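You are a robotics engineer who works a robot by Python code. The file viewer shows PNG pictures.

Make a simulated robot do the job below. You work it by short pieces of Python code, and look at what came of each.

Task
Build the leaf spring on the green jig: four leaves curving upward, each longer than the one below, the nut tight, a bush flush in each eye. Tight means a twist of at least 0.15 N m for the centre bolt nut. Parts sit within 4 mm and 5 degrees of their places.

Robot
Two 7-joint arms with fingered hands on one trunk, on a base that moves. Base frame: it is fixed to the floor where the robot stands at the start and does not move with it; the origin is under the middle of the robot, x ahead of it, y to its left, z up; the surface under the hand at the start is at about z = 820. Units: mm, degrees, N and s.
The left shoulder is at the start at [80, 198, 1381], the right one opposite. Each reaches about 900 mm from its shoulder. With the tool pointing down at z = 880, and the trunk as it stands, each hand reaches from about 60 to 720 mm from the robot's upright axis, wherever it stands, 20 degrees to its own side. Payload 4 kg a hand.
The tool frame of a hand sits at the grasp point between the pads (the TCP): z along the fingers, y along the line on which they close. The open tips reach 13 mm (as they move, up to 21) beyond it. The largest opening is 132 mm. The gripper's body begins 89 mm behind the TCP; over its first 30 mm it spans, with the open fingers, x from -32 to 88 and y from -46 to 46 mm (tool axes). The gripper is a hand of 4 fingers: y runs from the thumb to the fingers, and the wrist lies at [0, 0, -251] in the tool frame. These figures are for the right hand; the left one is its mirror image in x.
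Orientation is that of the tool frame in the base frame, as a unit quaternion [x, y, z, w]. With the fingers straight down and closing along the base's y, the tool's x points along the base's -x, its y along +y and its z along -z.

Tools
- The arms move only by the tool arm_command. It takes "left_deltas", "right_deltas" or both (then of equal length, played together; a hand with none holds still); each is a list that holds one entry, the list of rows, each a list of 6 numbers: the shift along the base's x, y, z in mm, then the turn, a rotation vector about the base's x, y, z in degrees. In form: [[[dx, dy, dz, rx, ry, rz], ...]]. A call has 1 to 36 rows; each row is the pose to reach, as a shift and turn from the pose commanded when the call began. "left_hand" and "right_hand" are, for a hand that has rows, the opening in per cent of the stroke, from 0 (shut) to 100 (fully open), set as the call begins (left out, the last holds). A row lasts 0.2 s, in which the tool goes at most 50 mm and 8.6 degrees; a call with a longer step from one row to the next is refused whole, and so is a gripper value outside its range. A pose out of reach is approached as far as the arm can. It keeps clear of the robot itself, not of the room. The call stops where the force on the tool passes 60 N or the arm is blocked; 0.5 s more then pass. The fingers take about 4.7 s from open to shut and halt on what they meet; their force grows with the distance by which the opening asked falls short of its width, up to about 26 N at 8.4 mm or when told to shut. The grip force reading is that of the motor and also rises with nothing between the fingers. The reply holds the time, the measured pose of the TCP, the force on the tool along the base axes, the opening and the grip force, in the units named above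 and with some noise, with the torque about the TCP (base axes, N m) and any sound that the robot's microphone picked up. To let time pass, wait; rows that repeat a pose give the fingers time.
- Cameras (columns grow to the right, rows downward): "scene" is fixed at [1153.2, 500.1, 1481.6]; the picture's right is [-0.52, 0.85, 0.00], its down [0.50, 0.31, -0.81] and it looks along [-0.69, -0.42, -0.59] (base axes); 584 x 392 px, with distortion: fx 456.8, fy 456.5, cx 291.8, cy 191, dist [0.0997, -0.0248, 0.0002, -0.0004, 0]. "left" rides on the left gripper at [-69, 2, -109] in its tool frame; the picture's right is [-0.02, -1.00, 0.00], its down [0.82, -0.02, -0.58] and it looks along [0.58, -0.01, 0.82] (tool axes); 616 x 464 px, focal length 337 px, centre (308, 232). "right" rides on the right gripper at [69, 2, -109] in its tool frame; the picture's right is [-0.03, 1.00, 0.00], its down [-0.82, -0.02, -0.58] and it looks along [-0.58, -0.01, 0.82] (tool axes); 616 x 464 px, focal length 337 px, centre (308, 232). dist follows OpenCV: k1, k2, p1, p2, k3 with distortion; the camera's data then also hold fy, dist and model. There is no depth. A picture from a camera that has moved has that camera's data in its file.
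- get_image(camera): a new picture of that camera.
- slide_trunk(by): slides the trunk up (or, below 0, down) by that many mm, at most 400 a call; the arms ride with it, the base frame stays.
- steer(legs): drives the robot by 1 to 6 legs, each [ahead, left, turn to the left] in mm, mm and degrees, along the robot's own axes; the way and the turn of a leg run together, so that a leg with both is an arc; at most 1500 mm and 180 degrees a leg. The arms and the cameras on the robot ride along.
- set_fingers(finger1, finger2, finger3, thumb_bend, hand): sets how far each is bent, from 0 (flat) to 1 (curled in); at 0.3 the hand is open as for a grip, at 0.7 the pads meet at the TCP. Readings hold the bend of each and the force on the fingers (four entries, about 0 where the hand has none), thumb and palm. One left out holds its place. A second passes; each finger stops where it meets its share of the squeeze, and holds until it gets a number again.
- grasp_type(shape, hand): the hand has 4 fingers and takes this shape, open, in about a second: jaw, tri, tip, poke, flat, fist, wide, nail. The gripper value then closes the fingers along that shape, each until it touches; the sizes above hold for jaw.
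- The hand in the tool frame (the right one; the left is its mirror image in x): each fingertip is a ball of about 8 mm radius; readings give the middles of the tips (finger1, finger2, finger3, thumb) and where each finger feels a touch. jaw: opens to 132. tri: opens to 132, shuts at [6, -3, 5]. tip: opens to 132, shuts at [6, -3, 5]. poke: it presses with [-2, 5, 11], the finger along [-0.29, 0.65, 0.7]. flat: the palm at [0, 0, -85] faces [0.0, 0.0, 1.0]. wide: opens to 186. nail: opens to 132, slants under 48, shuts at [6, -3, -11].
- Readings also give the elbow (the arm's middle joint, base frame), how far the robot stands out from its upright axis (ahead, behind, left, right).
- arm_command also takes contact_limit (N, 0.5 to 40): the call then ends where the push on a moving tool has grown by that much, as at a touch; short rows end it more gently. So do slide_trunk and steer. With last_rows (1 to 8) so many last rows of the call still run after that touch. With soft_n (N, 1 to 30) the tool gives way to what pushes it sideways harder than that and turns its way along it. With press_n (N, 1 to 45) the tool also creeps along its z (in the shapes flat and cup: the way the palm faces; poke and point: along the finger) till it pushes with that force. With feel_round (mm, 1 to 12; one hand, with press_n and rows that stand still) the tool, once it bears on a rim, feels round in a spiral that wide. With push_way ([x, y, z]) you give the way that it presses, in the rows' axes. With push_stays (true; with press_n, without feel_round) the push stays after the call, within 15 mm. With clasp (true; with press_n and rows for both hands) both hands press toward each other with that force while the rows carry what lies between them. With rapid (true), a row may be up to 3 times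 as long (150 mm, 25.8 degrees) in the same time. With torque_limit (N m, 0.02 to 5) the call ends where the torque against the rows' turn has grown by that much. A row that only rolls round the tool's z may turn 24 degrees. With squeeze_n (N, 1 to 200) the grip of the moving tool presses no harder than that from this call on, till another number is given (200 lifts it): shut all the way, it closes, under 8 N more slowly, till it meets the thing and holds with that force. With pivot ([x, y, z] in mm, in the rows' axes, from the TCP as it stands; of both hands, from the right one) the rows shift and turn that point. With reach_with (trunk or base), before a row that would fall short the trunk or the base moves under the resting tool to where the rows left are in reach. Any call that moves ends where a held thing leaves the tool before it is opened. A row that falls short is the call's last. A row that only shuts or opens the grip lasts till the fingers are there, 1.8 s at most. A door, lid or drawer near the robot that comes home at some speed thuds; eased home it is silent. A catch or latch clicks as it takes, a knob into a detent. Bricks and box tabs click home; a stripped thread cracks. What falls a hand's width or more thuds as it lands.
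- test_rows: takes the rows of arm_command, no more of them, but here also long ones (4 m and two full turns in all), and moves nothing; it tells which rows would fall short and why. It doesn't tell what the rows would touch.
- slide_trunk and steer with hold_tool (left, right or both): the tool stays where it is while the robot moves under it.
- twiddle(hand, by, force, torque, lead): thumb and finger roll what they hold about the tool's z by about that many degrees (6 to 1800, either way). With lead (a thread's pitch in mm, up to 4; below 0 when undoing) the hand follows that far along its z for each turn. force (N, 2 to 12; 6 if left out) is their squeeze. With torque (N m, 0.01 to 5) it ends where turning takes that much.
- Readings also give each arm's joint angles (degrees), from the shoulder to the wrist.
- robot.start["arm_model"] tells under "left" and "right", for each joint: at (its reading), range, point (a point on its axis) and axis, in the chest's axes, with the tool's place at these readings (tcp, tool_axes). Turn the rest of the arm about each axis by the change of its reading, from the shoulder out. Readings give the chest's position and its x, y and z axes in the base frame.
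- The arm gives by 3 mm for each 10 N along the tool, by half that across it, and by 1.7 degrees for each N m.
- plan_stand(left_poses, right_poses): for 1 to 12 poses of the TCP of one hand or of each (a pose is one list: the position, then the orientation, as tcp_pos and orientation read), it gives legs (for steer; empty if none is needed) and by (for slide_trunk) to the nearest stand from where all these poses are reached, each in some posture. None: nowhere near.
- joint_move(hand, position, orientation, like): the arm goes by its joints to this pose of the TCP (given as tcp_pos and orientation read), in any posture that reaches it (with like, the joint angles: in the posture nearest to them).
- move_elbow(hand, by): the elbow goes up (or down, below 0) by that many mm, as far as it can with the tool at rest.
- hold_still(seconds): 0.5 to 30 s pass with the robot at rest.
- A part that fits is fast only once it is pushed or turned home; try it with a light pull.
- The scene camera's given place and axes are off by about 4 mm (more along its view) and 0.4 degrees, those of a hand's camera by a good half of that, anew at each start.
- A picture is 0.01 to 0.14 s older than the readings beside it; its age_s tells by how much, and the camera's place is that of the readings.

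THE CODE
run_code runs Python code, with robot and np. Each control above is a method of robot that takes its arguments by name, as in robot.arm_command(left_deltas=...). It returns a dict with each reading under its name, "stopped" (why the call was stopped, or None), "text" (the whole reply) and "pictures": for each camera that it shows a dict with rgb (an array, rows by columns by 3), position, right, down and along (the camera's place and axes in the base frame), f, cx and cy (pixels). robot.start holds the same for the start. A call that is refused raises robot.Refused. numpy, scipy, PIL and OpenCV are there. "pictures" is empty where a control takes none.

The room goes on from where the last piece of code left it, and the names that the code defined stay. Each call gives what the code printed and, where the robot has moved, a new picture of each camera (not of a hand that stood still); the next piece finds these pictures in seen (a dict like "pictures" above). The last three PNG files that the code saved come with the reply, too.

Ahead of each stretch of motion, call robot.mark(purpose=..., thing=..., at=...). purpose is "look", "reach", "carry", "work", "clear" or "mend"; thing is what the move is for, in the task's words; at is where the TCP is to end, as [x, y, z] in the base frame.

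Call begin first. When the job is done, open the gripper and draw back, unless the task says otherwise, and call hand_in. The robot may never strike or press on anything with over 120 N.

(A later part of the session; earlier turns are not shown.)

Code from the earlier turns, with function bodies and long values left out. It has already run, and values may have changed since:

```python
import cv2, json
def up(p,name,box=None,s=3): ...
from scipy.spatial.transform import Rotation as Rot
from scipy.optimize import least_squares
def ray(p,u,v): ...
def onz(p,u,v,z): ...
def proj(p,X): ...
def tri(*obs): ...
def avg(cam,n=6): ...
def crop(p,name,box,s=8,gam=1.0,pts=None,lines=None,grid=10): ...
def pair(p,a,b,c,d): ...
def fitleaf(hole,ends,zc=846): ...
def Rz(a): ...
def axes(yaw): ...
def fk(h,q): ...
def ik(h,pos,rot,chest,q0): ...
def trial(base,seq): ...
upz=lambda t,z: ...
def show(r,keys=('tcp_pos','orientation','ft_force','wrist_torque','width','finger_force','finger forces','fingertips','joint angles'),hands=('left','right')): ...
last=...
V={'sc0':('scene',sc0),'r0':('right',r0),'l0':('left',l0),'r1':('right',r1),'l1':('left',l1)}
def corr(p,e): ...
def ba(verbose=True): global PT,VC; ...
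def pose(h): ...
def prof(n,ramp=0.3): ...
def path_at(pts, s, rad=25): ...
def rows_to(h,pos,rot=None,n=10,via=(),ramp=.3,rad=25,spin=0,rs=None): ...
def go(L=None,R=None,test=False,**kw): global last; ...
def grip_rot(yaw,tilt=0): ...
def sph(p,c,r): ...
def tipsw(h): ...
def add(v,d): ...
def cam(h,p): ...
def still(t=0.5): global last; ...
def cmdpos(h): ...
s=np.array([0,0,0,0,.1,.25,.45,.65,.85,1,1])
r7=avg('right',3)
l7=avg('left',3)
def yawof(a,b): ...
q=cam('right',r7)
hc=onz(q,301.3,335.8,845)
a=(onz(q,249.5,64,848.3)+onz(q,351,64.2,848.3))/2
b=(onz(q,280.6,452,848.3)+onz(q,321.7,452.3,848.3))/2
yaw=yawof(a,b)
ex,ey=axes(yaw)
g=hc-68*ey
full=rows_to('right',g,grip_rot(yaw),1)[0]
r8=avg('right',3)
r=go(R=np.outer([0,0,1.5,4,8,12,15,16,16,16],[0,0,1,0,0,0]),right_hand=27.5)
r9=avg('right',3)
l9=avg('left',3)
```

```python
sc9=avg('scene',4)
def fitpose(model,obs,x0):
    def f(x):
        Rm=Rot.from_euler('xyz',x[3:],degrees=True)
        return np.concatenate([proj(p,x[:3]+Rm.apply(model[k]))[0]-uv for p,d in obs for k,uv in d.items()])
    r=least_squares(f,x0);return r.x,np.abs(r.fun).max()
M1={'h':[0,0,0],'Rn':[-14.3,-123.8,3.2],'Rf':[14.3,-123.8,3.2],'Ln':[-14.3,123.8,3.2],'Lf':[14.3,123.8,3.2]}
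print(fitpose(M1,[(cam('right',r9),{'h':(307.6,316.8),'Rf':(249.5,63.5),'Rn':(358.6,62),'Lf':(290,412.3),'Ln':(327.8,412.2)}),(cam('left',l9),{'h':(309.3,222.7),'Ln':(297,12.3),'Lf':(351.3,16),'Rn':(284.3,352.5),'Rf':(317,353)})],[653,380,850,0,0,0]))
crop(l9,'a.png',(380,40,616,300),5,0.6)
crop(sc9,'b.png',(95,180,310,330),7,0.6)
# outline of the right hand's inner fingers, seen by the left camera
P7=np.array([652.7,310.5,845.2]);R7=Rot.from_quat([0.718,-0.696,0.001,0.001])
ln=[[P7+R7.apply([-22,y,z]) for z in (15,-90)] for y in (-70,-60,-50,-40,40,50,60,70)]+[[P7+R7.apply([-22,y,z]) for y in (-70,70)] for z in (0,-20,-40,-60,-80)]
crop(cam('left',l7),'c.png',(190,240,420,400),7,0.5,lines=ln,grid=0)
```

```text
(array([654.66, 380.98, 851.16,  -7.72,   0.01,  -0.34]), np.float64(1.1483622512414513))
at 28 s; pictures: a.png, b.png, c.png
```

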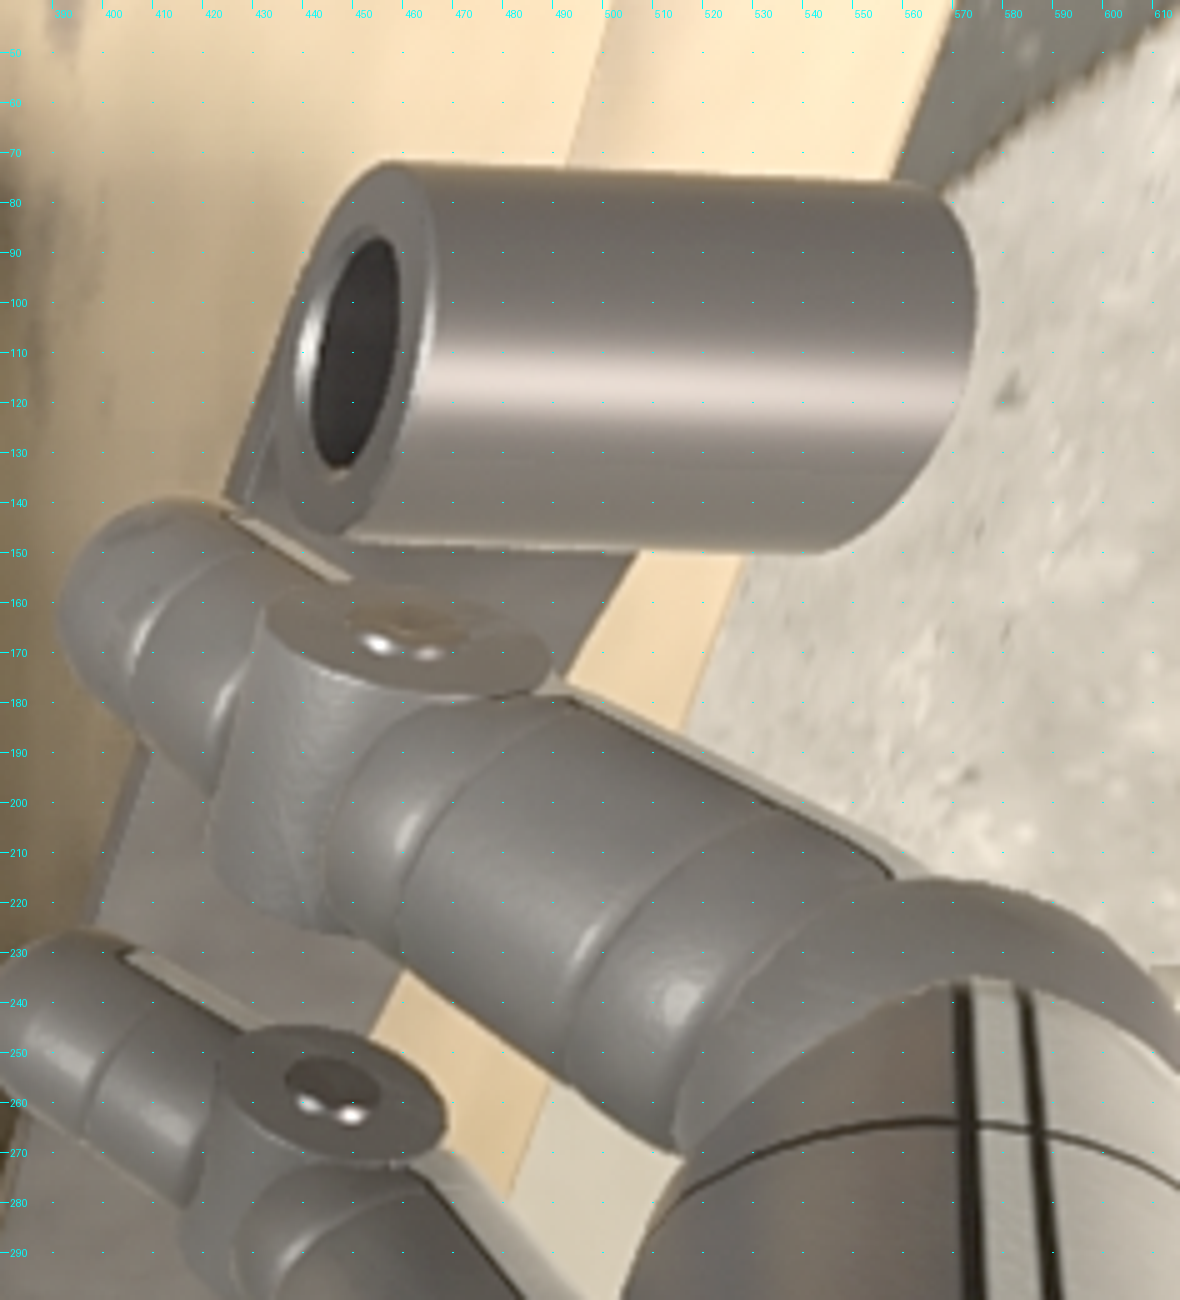

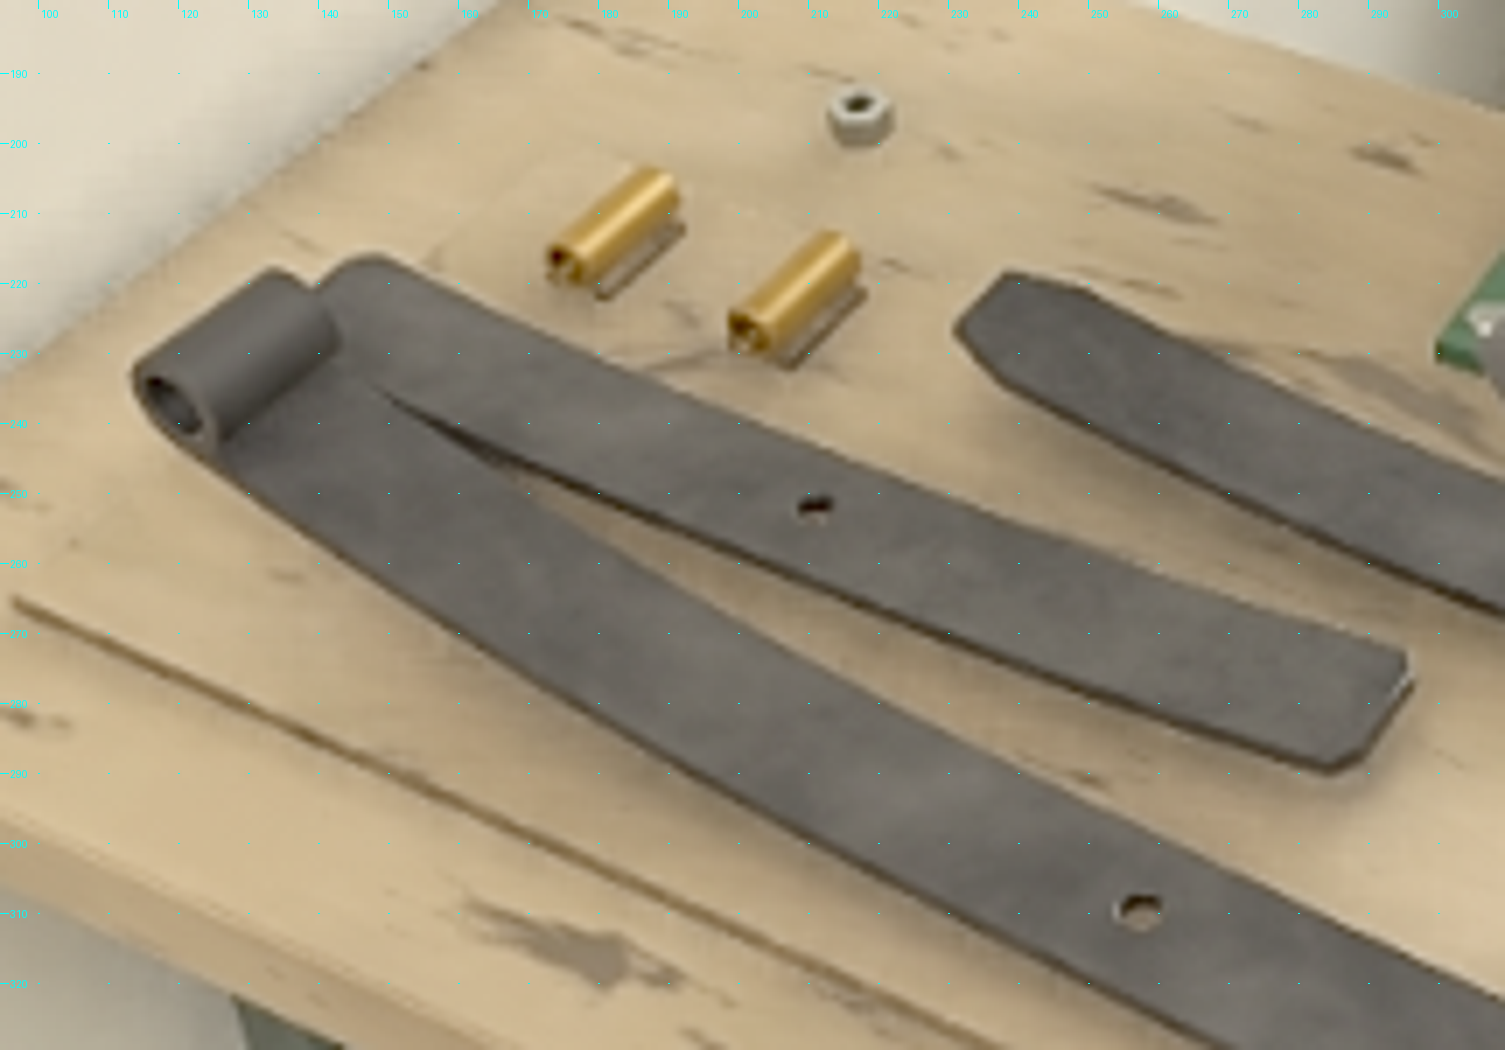

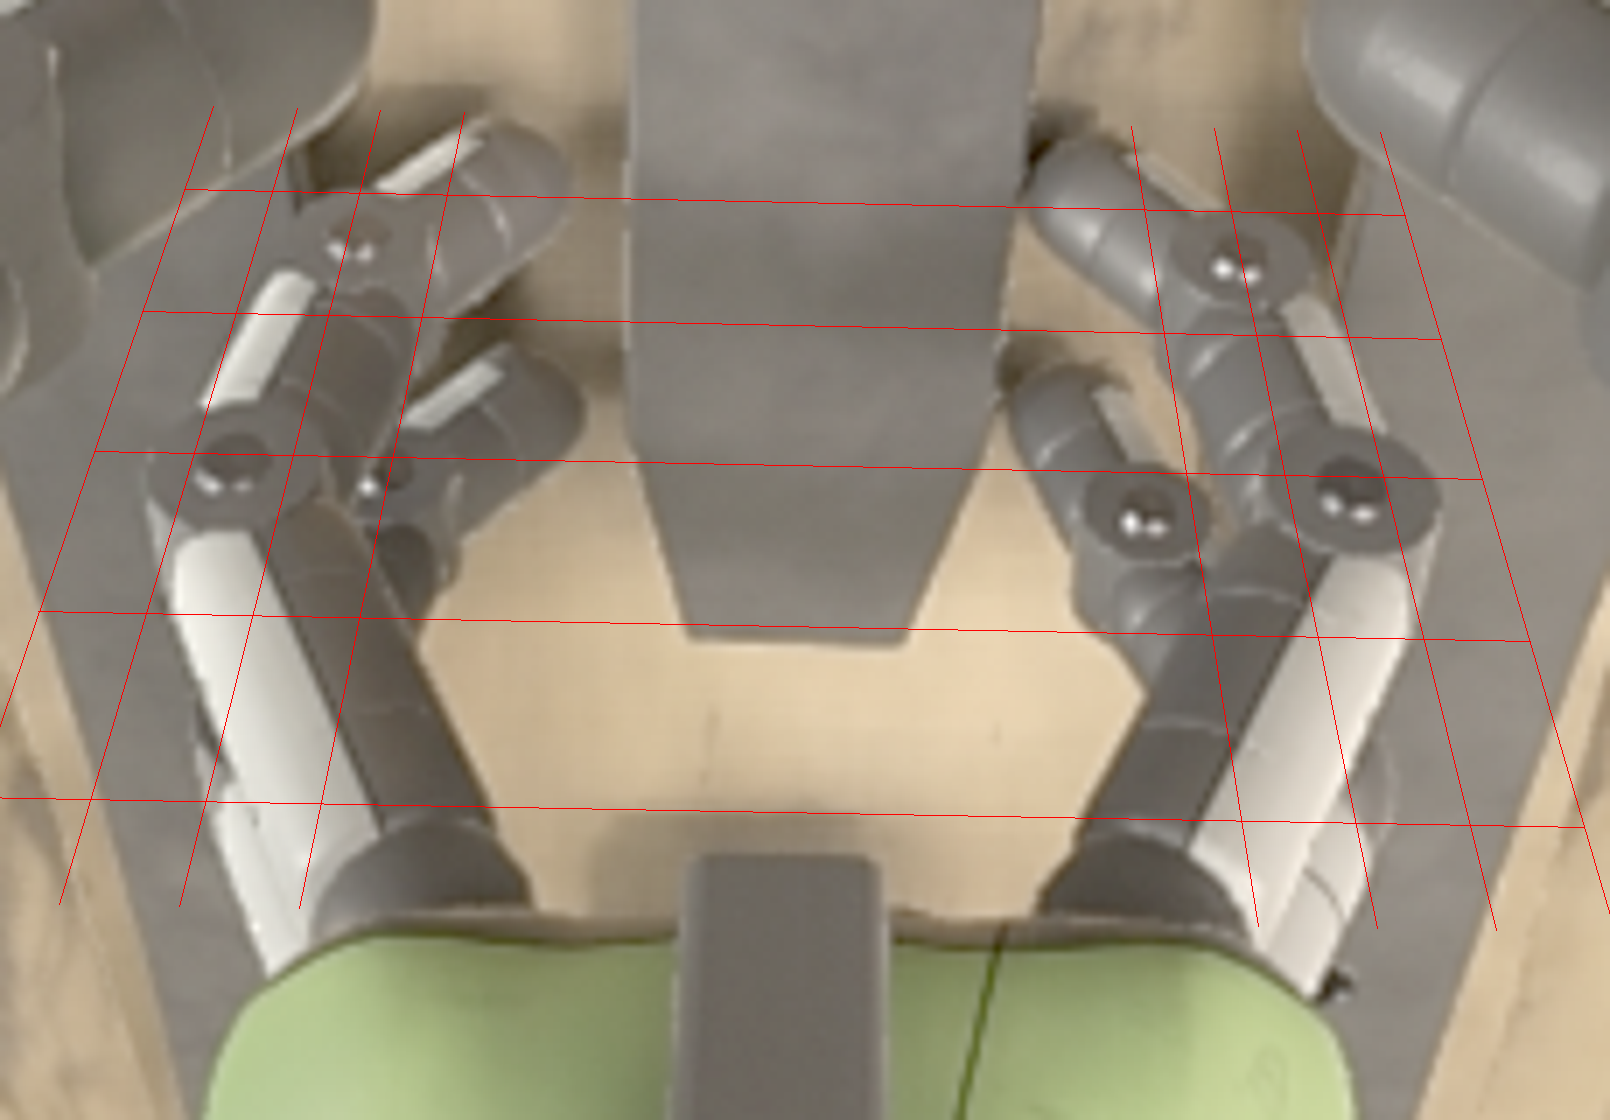

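```python
def rows_to(h,pos,rot=None,n=10,via=(),ramp=.3,rad=25,spin=0,rs=None):
    _,R=pose(h);p=cmdpos(h);s=prof(n,ramp);P_=path_at([p,*via,pos],s,rad)-p
    if rot is None: return np.c_[P_,np.zeros((n,3))]
    sr=s if rs is None else np.clip((s-rs[0])/(rs[1]-rs[0]),0,1)
    rest=(rot*(Rz(spin)*R).inv()).as_rotvec();rv=[]
    for t in sr:
        w=(Rot.from_rotvec(rest*t)*Rz(spin*t)).as_rotvec(degrees=True)
        if abs(spin*t)>150 and w[2]*spin<0: a=np.linalg.norm(w);w=w/a*(a-360)
        rv.append(w)
    return np.c_[P_,np.array(rv)]
def show(r,keys=('tcp_pos','orientation','ft_force','mean force','wrist_torque','width','finger_force','finger forces','touch','joint angles'),hands=('left','right')):
    print('t',r.get('time'),'stopped:',r['stopped'])
    for h in hands:
        print(' ',h,{k:r[h+'_'+k] for k in keys if h+'_'+k in r})
    for k in r:
        if not k.startswith(('left','right')) and k not in('text','pictures','time','stopped','chest axes','stands out','trunk travel left (down, up)','chest position','robot x, y, heading'): print('  ',k,r[k])
ex,ey=axes(2.0);c=np.array([647.7,381,0])
robot.mark(purpose='mend',thing='shortest leaf',at=list(c+68*ey+[0,0,846]))
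gl=c+68*ey+[0,0,868];gr=c-68.7*ey+[0,0,846]
Lr=rows_to('left',gl,grip_rot(2),12,via=[gl+[0,0,60]],ramp=.4,rad=12)
Rr=rows_to('right',gr,grip_rot(2.3),12,via=[gr+[0,0,15]],ramp=.3,rad=3,rs=(0,.35))
r=go(Lr,Rr,left_hand=39);show(r)
r10=avg('right',3);l10=avg('left',3)
crop(r10,'a.png',(200,30,420,464),3,0.5)
crop(l10,'b.png',(200,0,420,440),3,0.5)
```

```text
t 30.6 stopped: None
  left {'tcp_pos': [647.0, 448.2, 868.0], 'orientation': [0.719, -0.695, -0.001, 0.0], 'ft_force': [0.2, 0.7, 0.2], 'wrist_torque': [0.03, 0.0, 0.01], 'width': 51.5, 'finger_force': 0.0, 'finger forces': [0.1, 0.1, 0.0, 0.0, 0.1, 0.1], 'joint angles': [10.1, -0.6, 16.1, 91.7, 51.1, -136.4, -136.8]}
  right {'tcp_pos': [651.8, 311.8, 847.0], 'orientation': [0.719, -0.695, -0.006, -0.006], 'ft_force': [-0.6, -0.9, -0.2], 'wrist_torque': [0.26, 0.03, 0.0], 'width': 42.2, 'finger_force': 18.0, 'finger forces': [14.4, 16.5, 16.6, 0.0, 14.4, 0.0], 'touch': [[18.2, 23.2, 3.7], [-18.3, 22.0, 3.7], [-17.6, -22.7, 4.2], [18.4, -22.3, 3.9]], 'joint angles': [-40.4, 16.1, 29.2, 45.6, 145.4, 109.6, 3.0]}
at 31 s; pictures: scene, right, left, a.png, b.png
```

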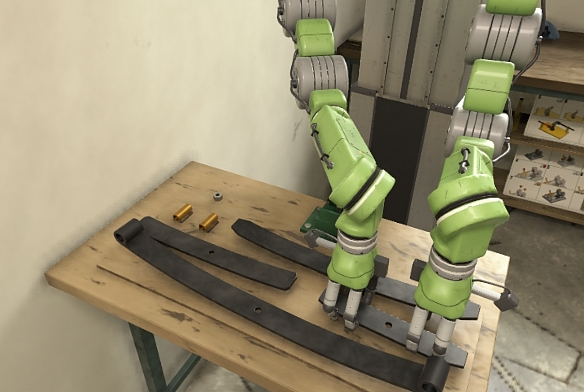

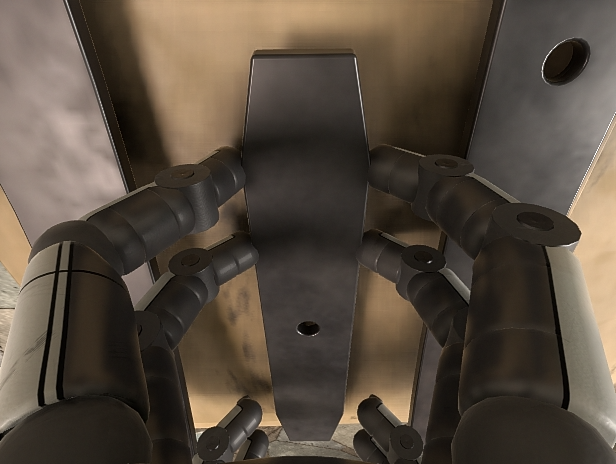

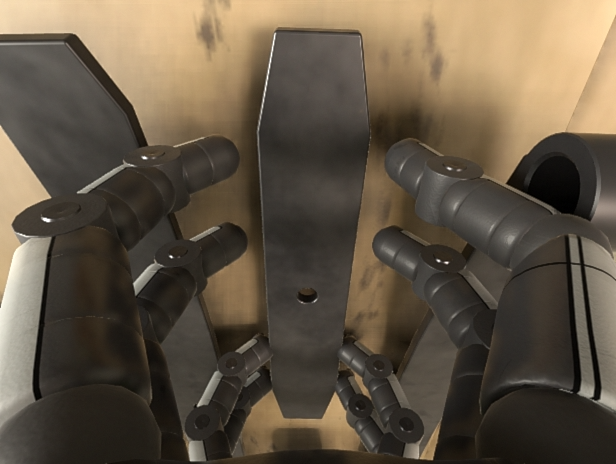

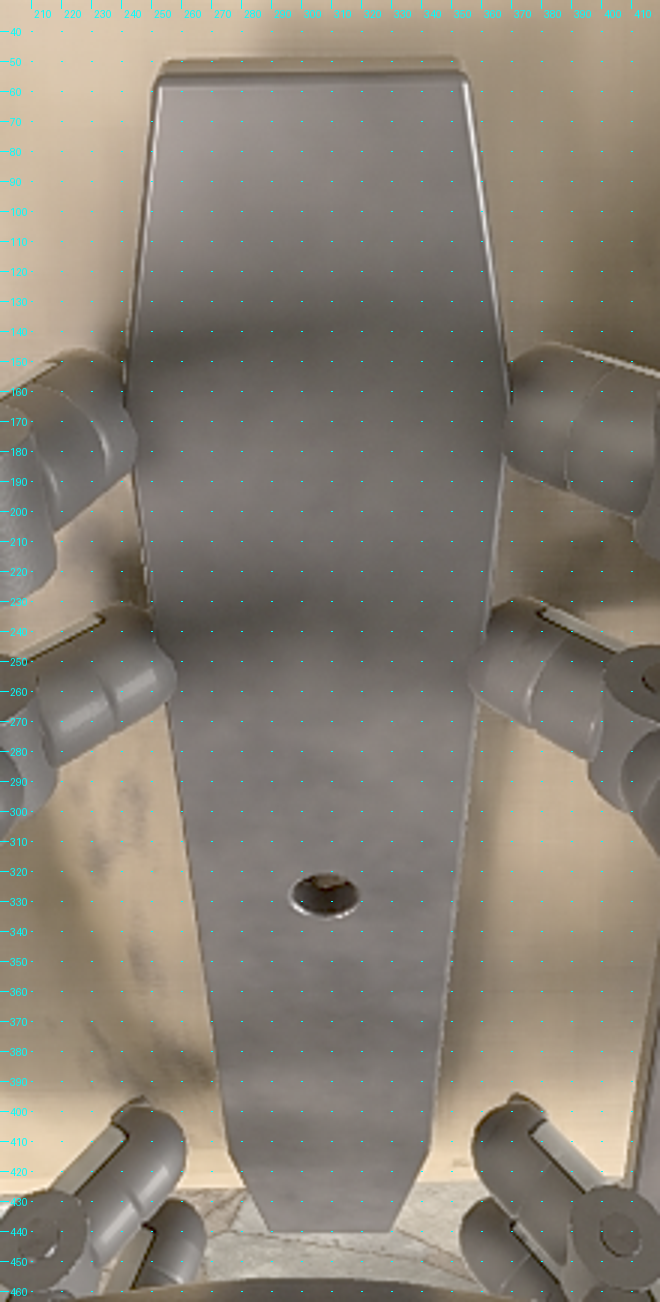

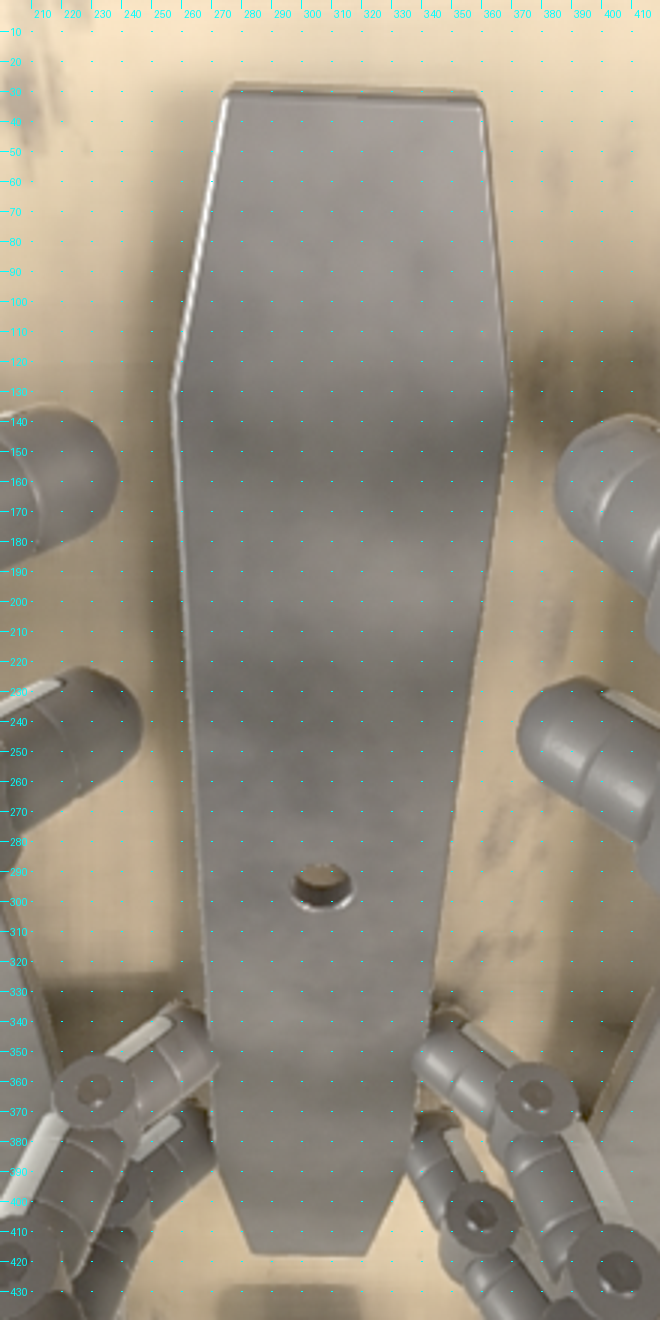

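```python
x,e=fitpose(M1,[(cam('right',r10),{'h':(307.8,328.3),'Rf':(251.5,55),'Rn':(355.7,54),'Lf':(290,440.2),'Ln':(330,440)}),(cam('left',l10),{'h':(307,295.3),'Ln':(274,30.5),'Lf':(361,33),'Rn':(283.5,417.2),'Rf':(321.3,417.8)})],[653,380,850,0,0,0]);print(x,e)
print('eye near face',tri((cam('left',l9),451,110),(cam('left',l10),555,183)))
ex,ey=axes(x[5]);c=x[:3]*[1,1,0]
gl=c+68*ey-1.5*ex+[0,0,845.2];gr=c-68*ey+[0,0,845.2];print(gl,gr)
if x[0]<651:
    r=go(rows_to('left',gl,grip_rot(x[5]),7,ramp=.4),rows_to('right',gr,grip_rot(x[5]),7),right_hand=36);show(r)
```

```text
[648.74 379.82 845.3   -0.49   0.09   1.71] 2.322374124435413
eye near face (array([716.09, 472.2 , 886.05]), [0.47, 0.47])
[645.21 447.74 845.2 ] [650.77 311.85 845.2 ]
t 32.8 stopped: None
  left {'tcp_pos': [646.5, 447.3, 846.8], 'orientation': [0.719, -0.695, -0.001, 0.0], 'ft_force': [0.0, -0.1, -0.3], 'wrist_torque': [-0.03, 0.01, 0.02], 'width': 51.5, 'finger_force': 0.1, 'finger forces': [0.0, 0.0, 0.0, 0.0, 0.0, 0.0], 'joint angles': [9.9, 0.2, 13.1, 90.2, 46.7, -129.9, -141.1]}
  right {'tcp_pos': [650.7, 312.5, 844.5], 'orientation': [0.719, -0.695, 0.003, 0.002], 'ft_force': [-0.5, 0.2, 0.5], 'wrist_torque': [0.0, -0.03, -0.01], 'width': 47.2, 'finger_force': 0.0, 'finger forces': [0.2, 0.3, 0.1, 0.0, 0.1, 0.0], 'touch': [None, [-17.2, 22.5, 5.1], None, None], 'joint angles': [-40.9, 17.3, 28.2, 44.3, 144.5, 109.3, 3.7]}
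at 33 s; pictures: scene, right, left
```

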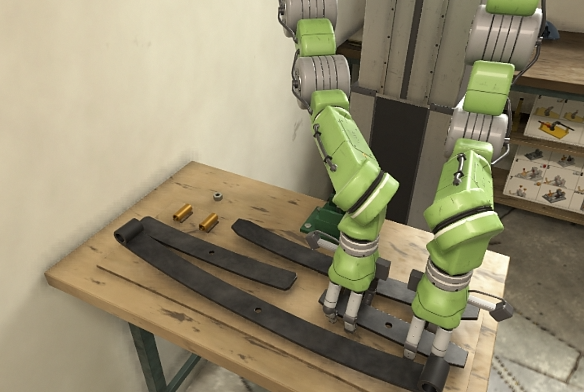

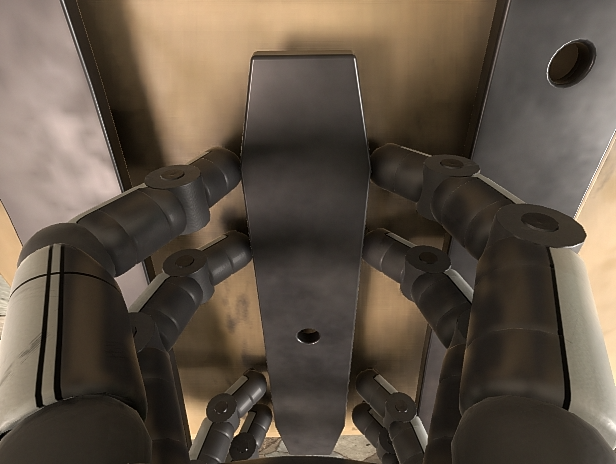

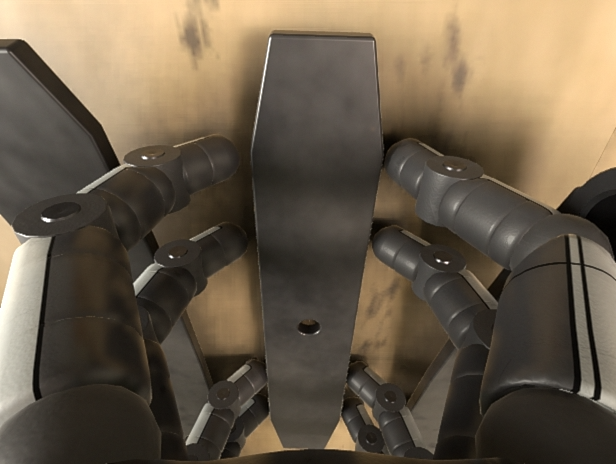

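```python
r=go(L=[[0.3,0,-1.3,0,0,0]]);show(r,keys=('tcp_pos','finger forces'))
if abs(r['left_tcp_pos'][2]-845)<1.1:
    r=go([[0]*6]*2,[[0]*6]*2,left_hand=29.5,right_hand=29.5);show(r)
r11=avg('right',3);l11=avg('left',3)
crop(r11,'a.png',(200,30,420,464),3,0.5)
crop(l11,'b.png',(200,20,420,464),3,0.5)
```

```text
t 33.4 stopped: None
  left {'tcp_pos': [644.7, 445.8, 845.1], 'finger forces': [0.1, 0.1, 0.0, 0.0, 0.0, 0.0]}
  right {'tcp_pos': [650.7, 312.5, 844.6], 'finger forces': [0.4, 0.3, 0.0, 0.0, 0.0, 0.1]}
t 34.7 stopped: None
  left {'tcp_pos': [644.6, 445.9, 844.7], 'orientation': [0.719, -0.695, -0.001, 0.0], 'ft_force': [1.2, -0.4, -0.6], 'mean force': [0.27, -0.05, 0.21], 'wrist_torque': [0.02, -0.02, 0.02], 'width': 41.7, 'finger_force': 8.7, 'finger forces': [8.2, 8.2, 8.3, 0.1, 8.1, 0.0], 'touch': [[-16.9, 22.9, 5.0], [17.7, 21.6, 4.9], [18.4, -23.0, 5.9], [-17.5, -22.0, 5.3]], 'joint angles': [9.8, 0.2, 12.9, 90.1, 46.4, -129.5, -141.2]}
  right {'tcp_pos': [650.9, 312.5, 844.4], 'orientation': [0.72, -0.694, 0.003, 0.002], 'ft_force': [0.3, -0.2, -0.1], 'mean force': [-0.48, -0.23, 0.09], 'wrist_torque': [0.03, 0.03, 0.02], 'width': 42.5, 'finger_force': 11.9, 'finger forces': [9.9, 10.1, 10.7, 0.0, 9.5, 0.0], 'touch': [[18.6, 22.1, 4.4], [-17.2, 21.8, 5.3], [-17.7, -22.7, 4.6], [19.3, -22.4, 4.2]], 'joint angles': [-40.9, 17.2, 28.3, 44.4, 144.5, 109.3, 3.7]}
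at 35 s; pictures: scene, right, left, a.png, b.png
```

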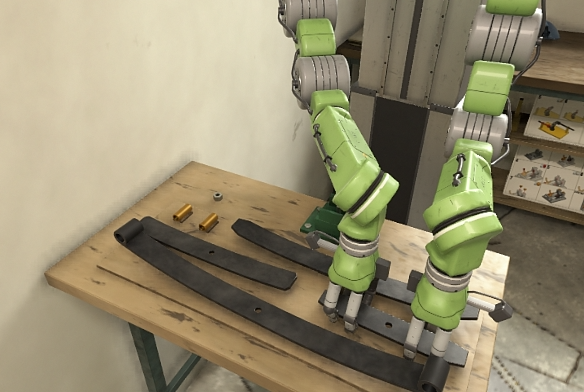

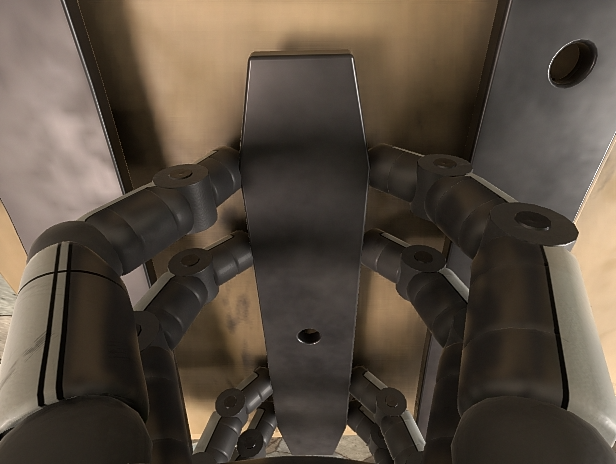

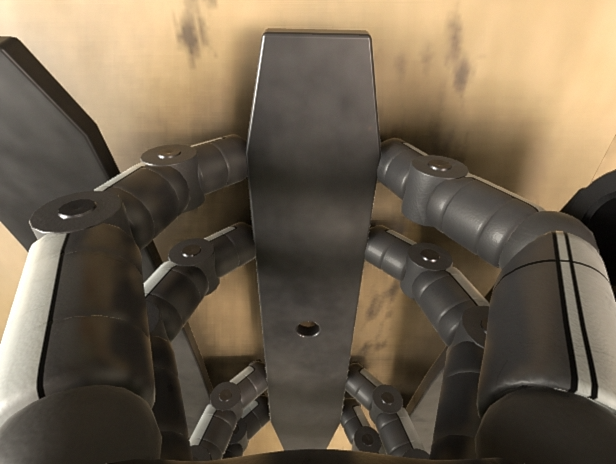

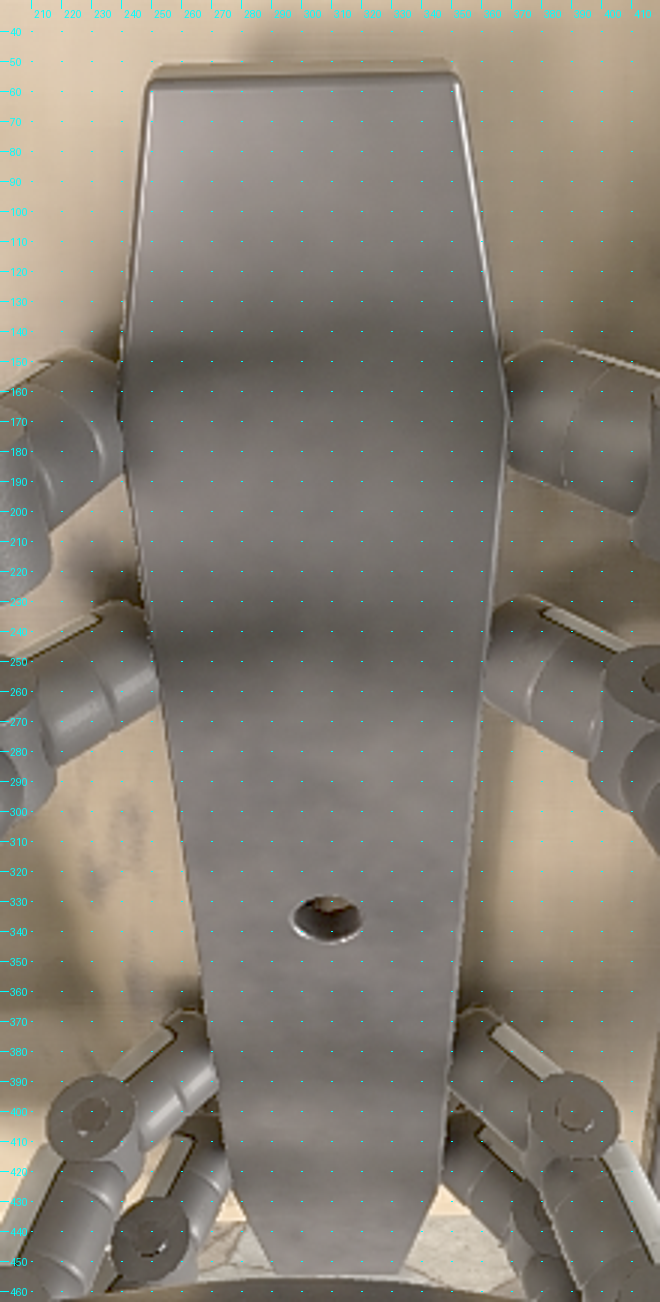

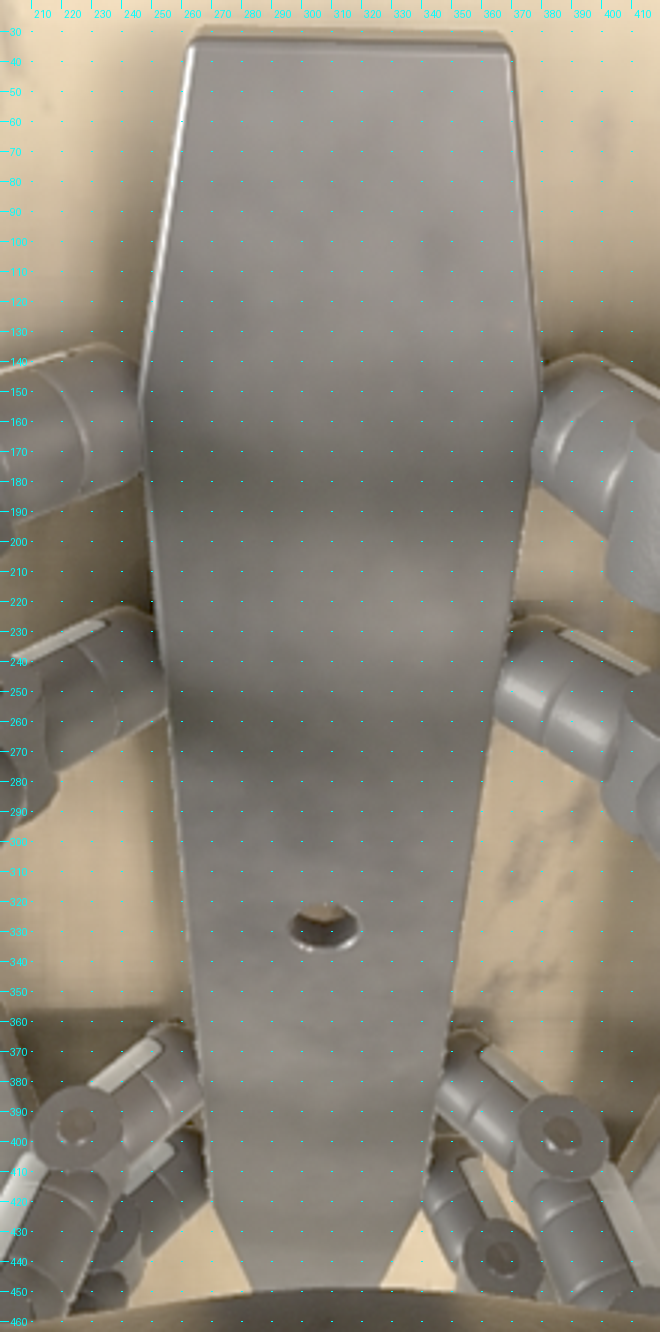

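```python
def rigid(c0,c1,rv=(0,0,0),n=10,via=(),ramp=.35,rad=30):
    s=prof(n,ramp);C=path_at([c0,*via,c1],s,rad);out={}
    for h in('left','right'):
        d=pose(h)[0]-c0
        out[h]=np.array([np.r_[C[i]-c0+Rot.from_rotvec(np.array(rv)*s[i],degrees=True).apply(d)-d,np.array(rv)*s[i]] for i in range(n)])
    return out['left'],out['right']
h0=tri((cam('right',r11),308.7,336),(cam('left',l11),307.8,328.5));print(h0);h0=h0[0]
Lr,Rr=rigid(h0,np.array([488,188,925]),(0,0,2.0),22,via=[h0+[0,0,62]],rad=35)
t=go(Lr,Rr,test=True);print(t)
if t.startswith('every'):
    robot.mark(purpose='carry',thing='shortest leaf',at=[455,117,864])
    r=go(Lr,Rr);show(r)
    r12=avg('right',3);l12=avg('left',3)
    crop(r12,'a.png',(240,240,470,420),6,0.6)
    crop(l12,'b.png',(150,240,380,420),6,0.6)
```

```text
(array([649.06, 379.23, 845.78]), [0.22, 0.22])
every row is in reach
left fingertips at the last pose, as now bent (base frame): [[453.0, 272.0, 918.0], [455.0, 236.0, 918.0], [511.0, 240.0, 918.0], [509.0, 276.0, 918.0]]
right fingertips at the last pose, as now bent (base frame): [[466.0, 101.0, 919.0], [463.0, 136.0, 919.0], [518.0, 140.0, 919.0], [521.0, 103.0, 920.0]]
t 40.2 stopped: None
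  left {'tcp_pos': [482.8, 256.8, 922.6], 'orientation': [0.731, -0.683, 0.0, -0.001], 'ft_force': [-0.1, 0.5, -2.4], 'wrist_torque': [0.01, 0.02, 0.0], 'width': 41.9, 'finger_force': 9.0, 'finger forces': [6.6, 6.0, 6.6, 0.0, 6.3, 0.1], 'touch': [[-17.7, 21.8, 5.0], [17.3, 21.7, 5.0], [17.8, -22.7, 4.8], [-17.9, -23.4, 4.8]], 'joint angles': [-30.6, -36.3, 41.5, 108.6, 62.4, -150.8, -83.1]}
  right {'tcp_pos': [492.8, 121.0, 923.1], 'orientation': [0.73, -0.683, 0.001, 0.006], 'ft_force': [-1.1, -0.3, -2.7], 'wrist_torque': [-0.02, -0.01, 0.04], 'width': 42.5, 'finger_force': 11.5, 'finger forces': [8.8, 9.0, 9.2, 0.0, 8.3, 0.0], 'touch': [[18.4, 22.1, 4.9], [-17.9, 22.1, 5.0], [-18.0, -23.5, 4.8], [19.0, -22.2, 4.8]], 'joint angles': [-31.9, -47.1, 64.0, 90.5, 127.1, 138.1, -24.7]}
at 40 s; pictures: scene, right, left, a.png, b.png
```

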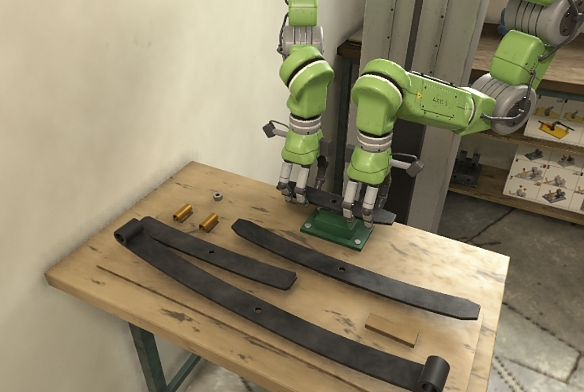

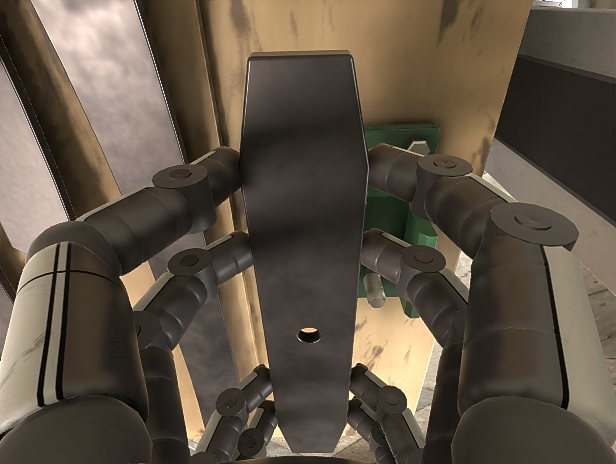

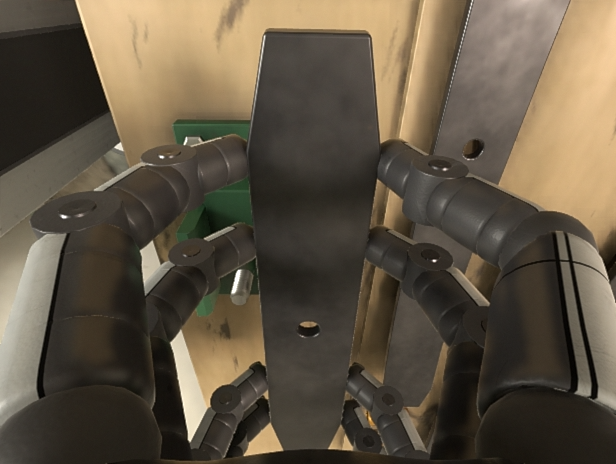

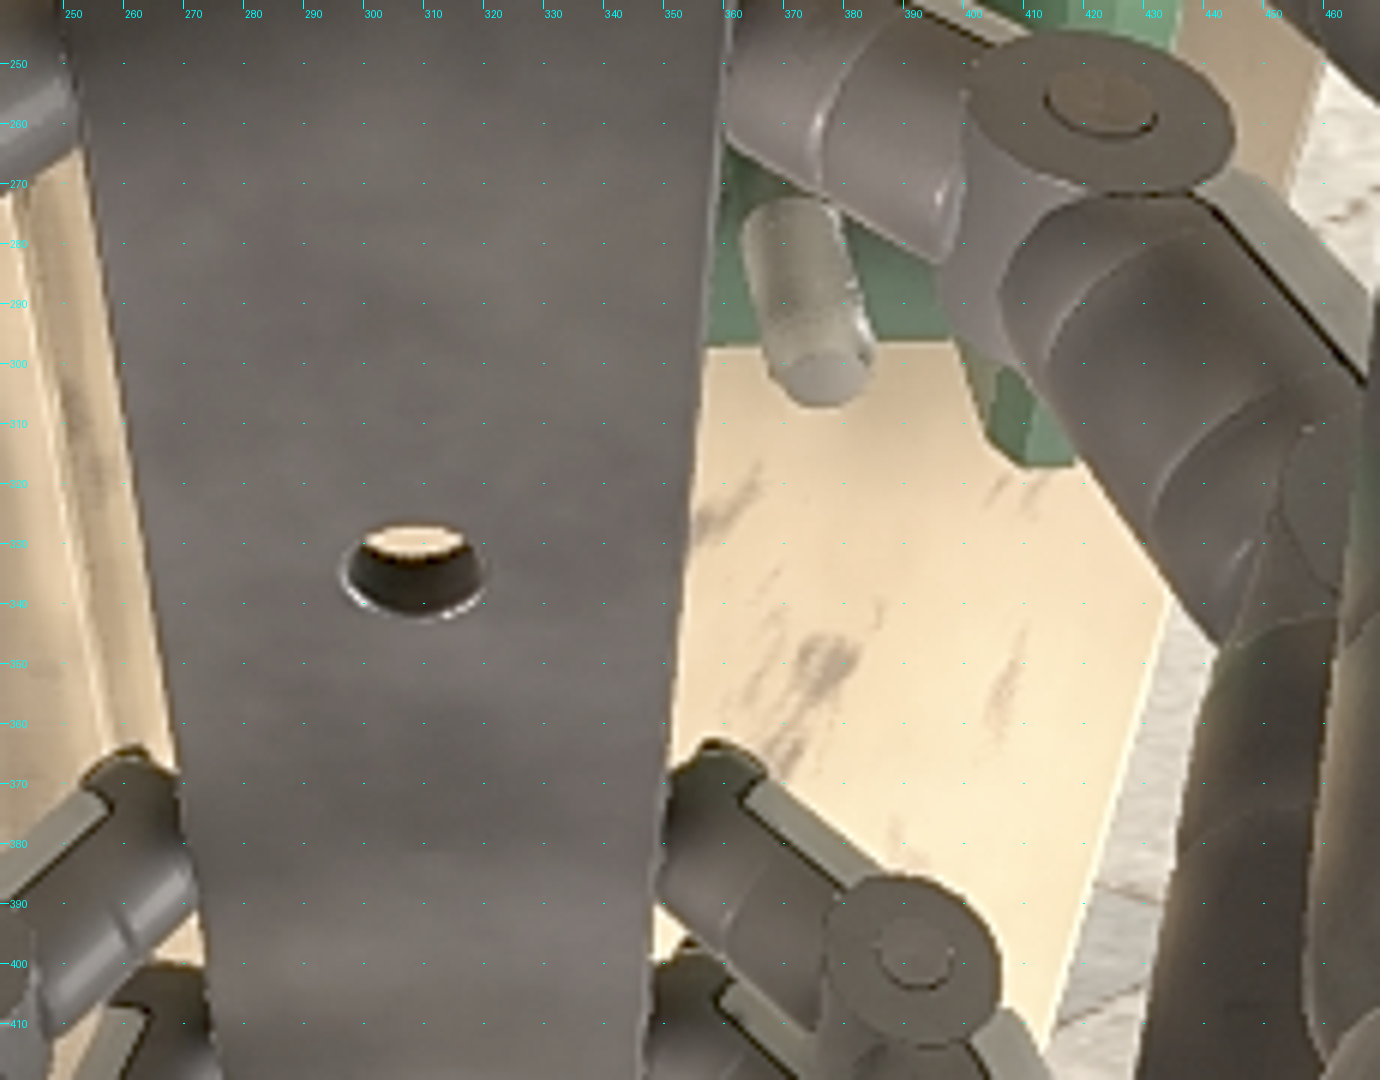

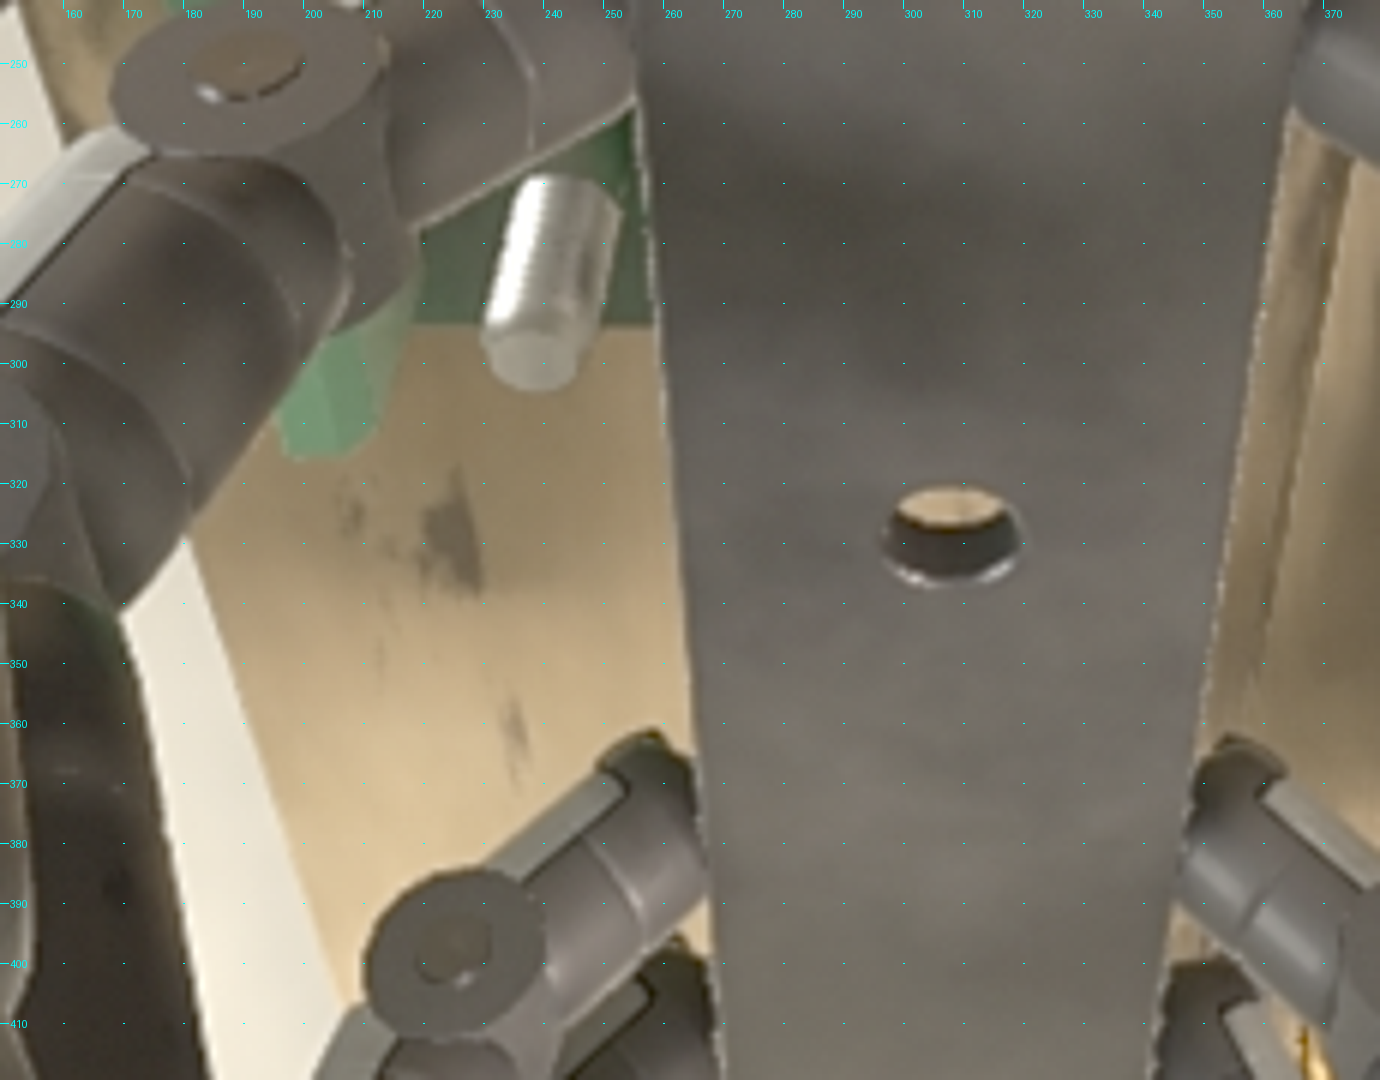

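```python
V['r12']=('right',r12);V['l12']=('left',l12)
add('r12',{'bolt':(376.5,302.7),'h1b':(308.3,334.7),'wallNLi':(410,317.4)})
add('l12',{'bolt':(238.4,299.6),'h1b':(307.8,328.8),'wallNRi':(205.3,316.2),'wallNR':(196.3,316)})
add('l0',{'wallNLi':(462.2,79.2),'wallNRi':(577,72),'wallNR':(573.5,82.3)})
add('sc0',{'wallNR':(331.3,192.4)})
crop(r12,'a.png',(350,100,470,200),8,0.6);crop(l12,'b.png',(150,100,270,200),8,0.6);crop(l12,'c.png',(440,120,510,180),8,0.6)
print(tri((cam('right',r12),376.5,302.7),(cam('left',l12),238.4,299.6)),tri((cam('right',r12),308.3,334.7),(cam('left',l12),307.8,328.8)))
ba(['bolt','h1b','wallNL','wallNR','wallNLi','wallNRi','blockNL','h2','h3','h4'])
print(yawof(PT['wallNR'],PT['wallNL']),yawof(PT['wallNRi'],PT['wallNLi']))
qr,ql=cam('right',r12),cam('left',l12)
print('leaf yaw',yawof(onz(qr,301,56,927),onz(ql,317,35,927)))
print('table yaw',yawof(onz(VC['r0'],46,132,820),onz(VC['l0'],130,154,820)))
```

```text
(array([451.18, 185.76, 905.2 ]), [0.06, 0.06]) (array([487.91, 189.34, 924.64]), [0.08, 0.08])
{'scene': array([ 0.84, -1.27, -3.31,  0.04, -0.09, -0.24]), 'left': array([-1.65,  1.19,  3.  , -0.06, -0.1 ,  0.12]), 'right': array([ 0.38, -0.99,  0.21,  0.05,  0.01, -0.28])}
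h2 [670.75  14.9  845.65] [0.86 0.75 1.19]
h3 [575.53 257.91 845.19] [0.4  0.38 0.84]
h4 [738.82 176.64 845.22] [0.81 0.66 1.1 ]
bolt [450.83 185.53 905.44] [0.41 0.46 0.77]
wallNL [416.63 215.36 890.11] [0.64 0.84 1.84]
blockNL [415.3  223.82 858.49] [0.68 0.78 1.94]
h1b [487.72 189.1  924.9 ] [0.41 0.56 0.75]
wallNLi [421.95 214.9  888.92] [0.46 0.45 0.89]
wallNRi [427.36 153.06 890.87] [0.59 1.33 1.59]
wallNR [421.92 152.42 890.74] [0.59 1.04 1.3 ]
4.800917175118691 4.997949294509277
leaf yaw 3.8820475862466512
table yaw 4.689961332980984
at 40 s; pictures: a.png, b.png, c.png
```

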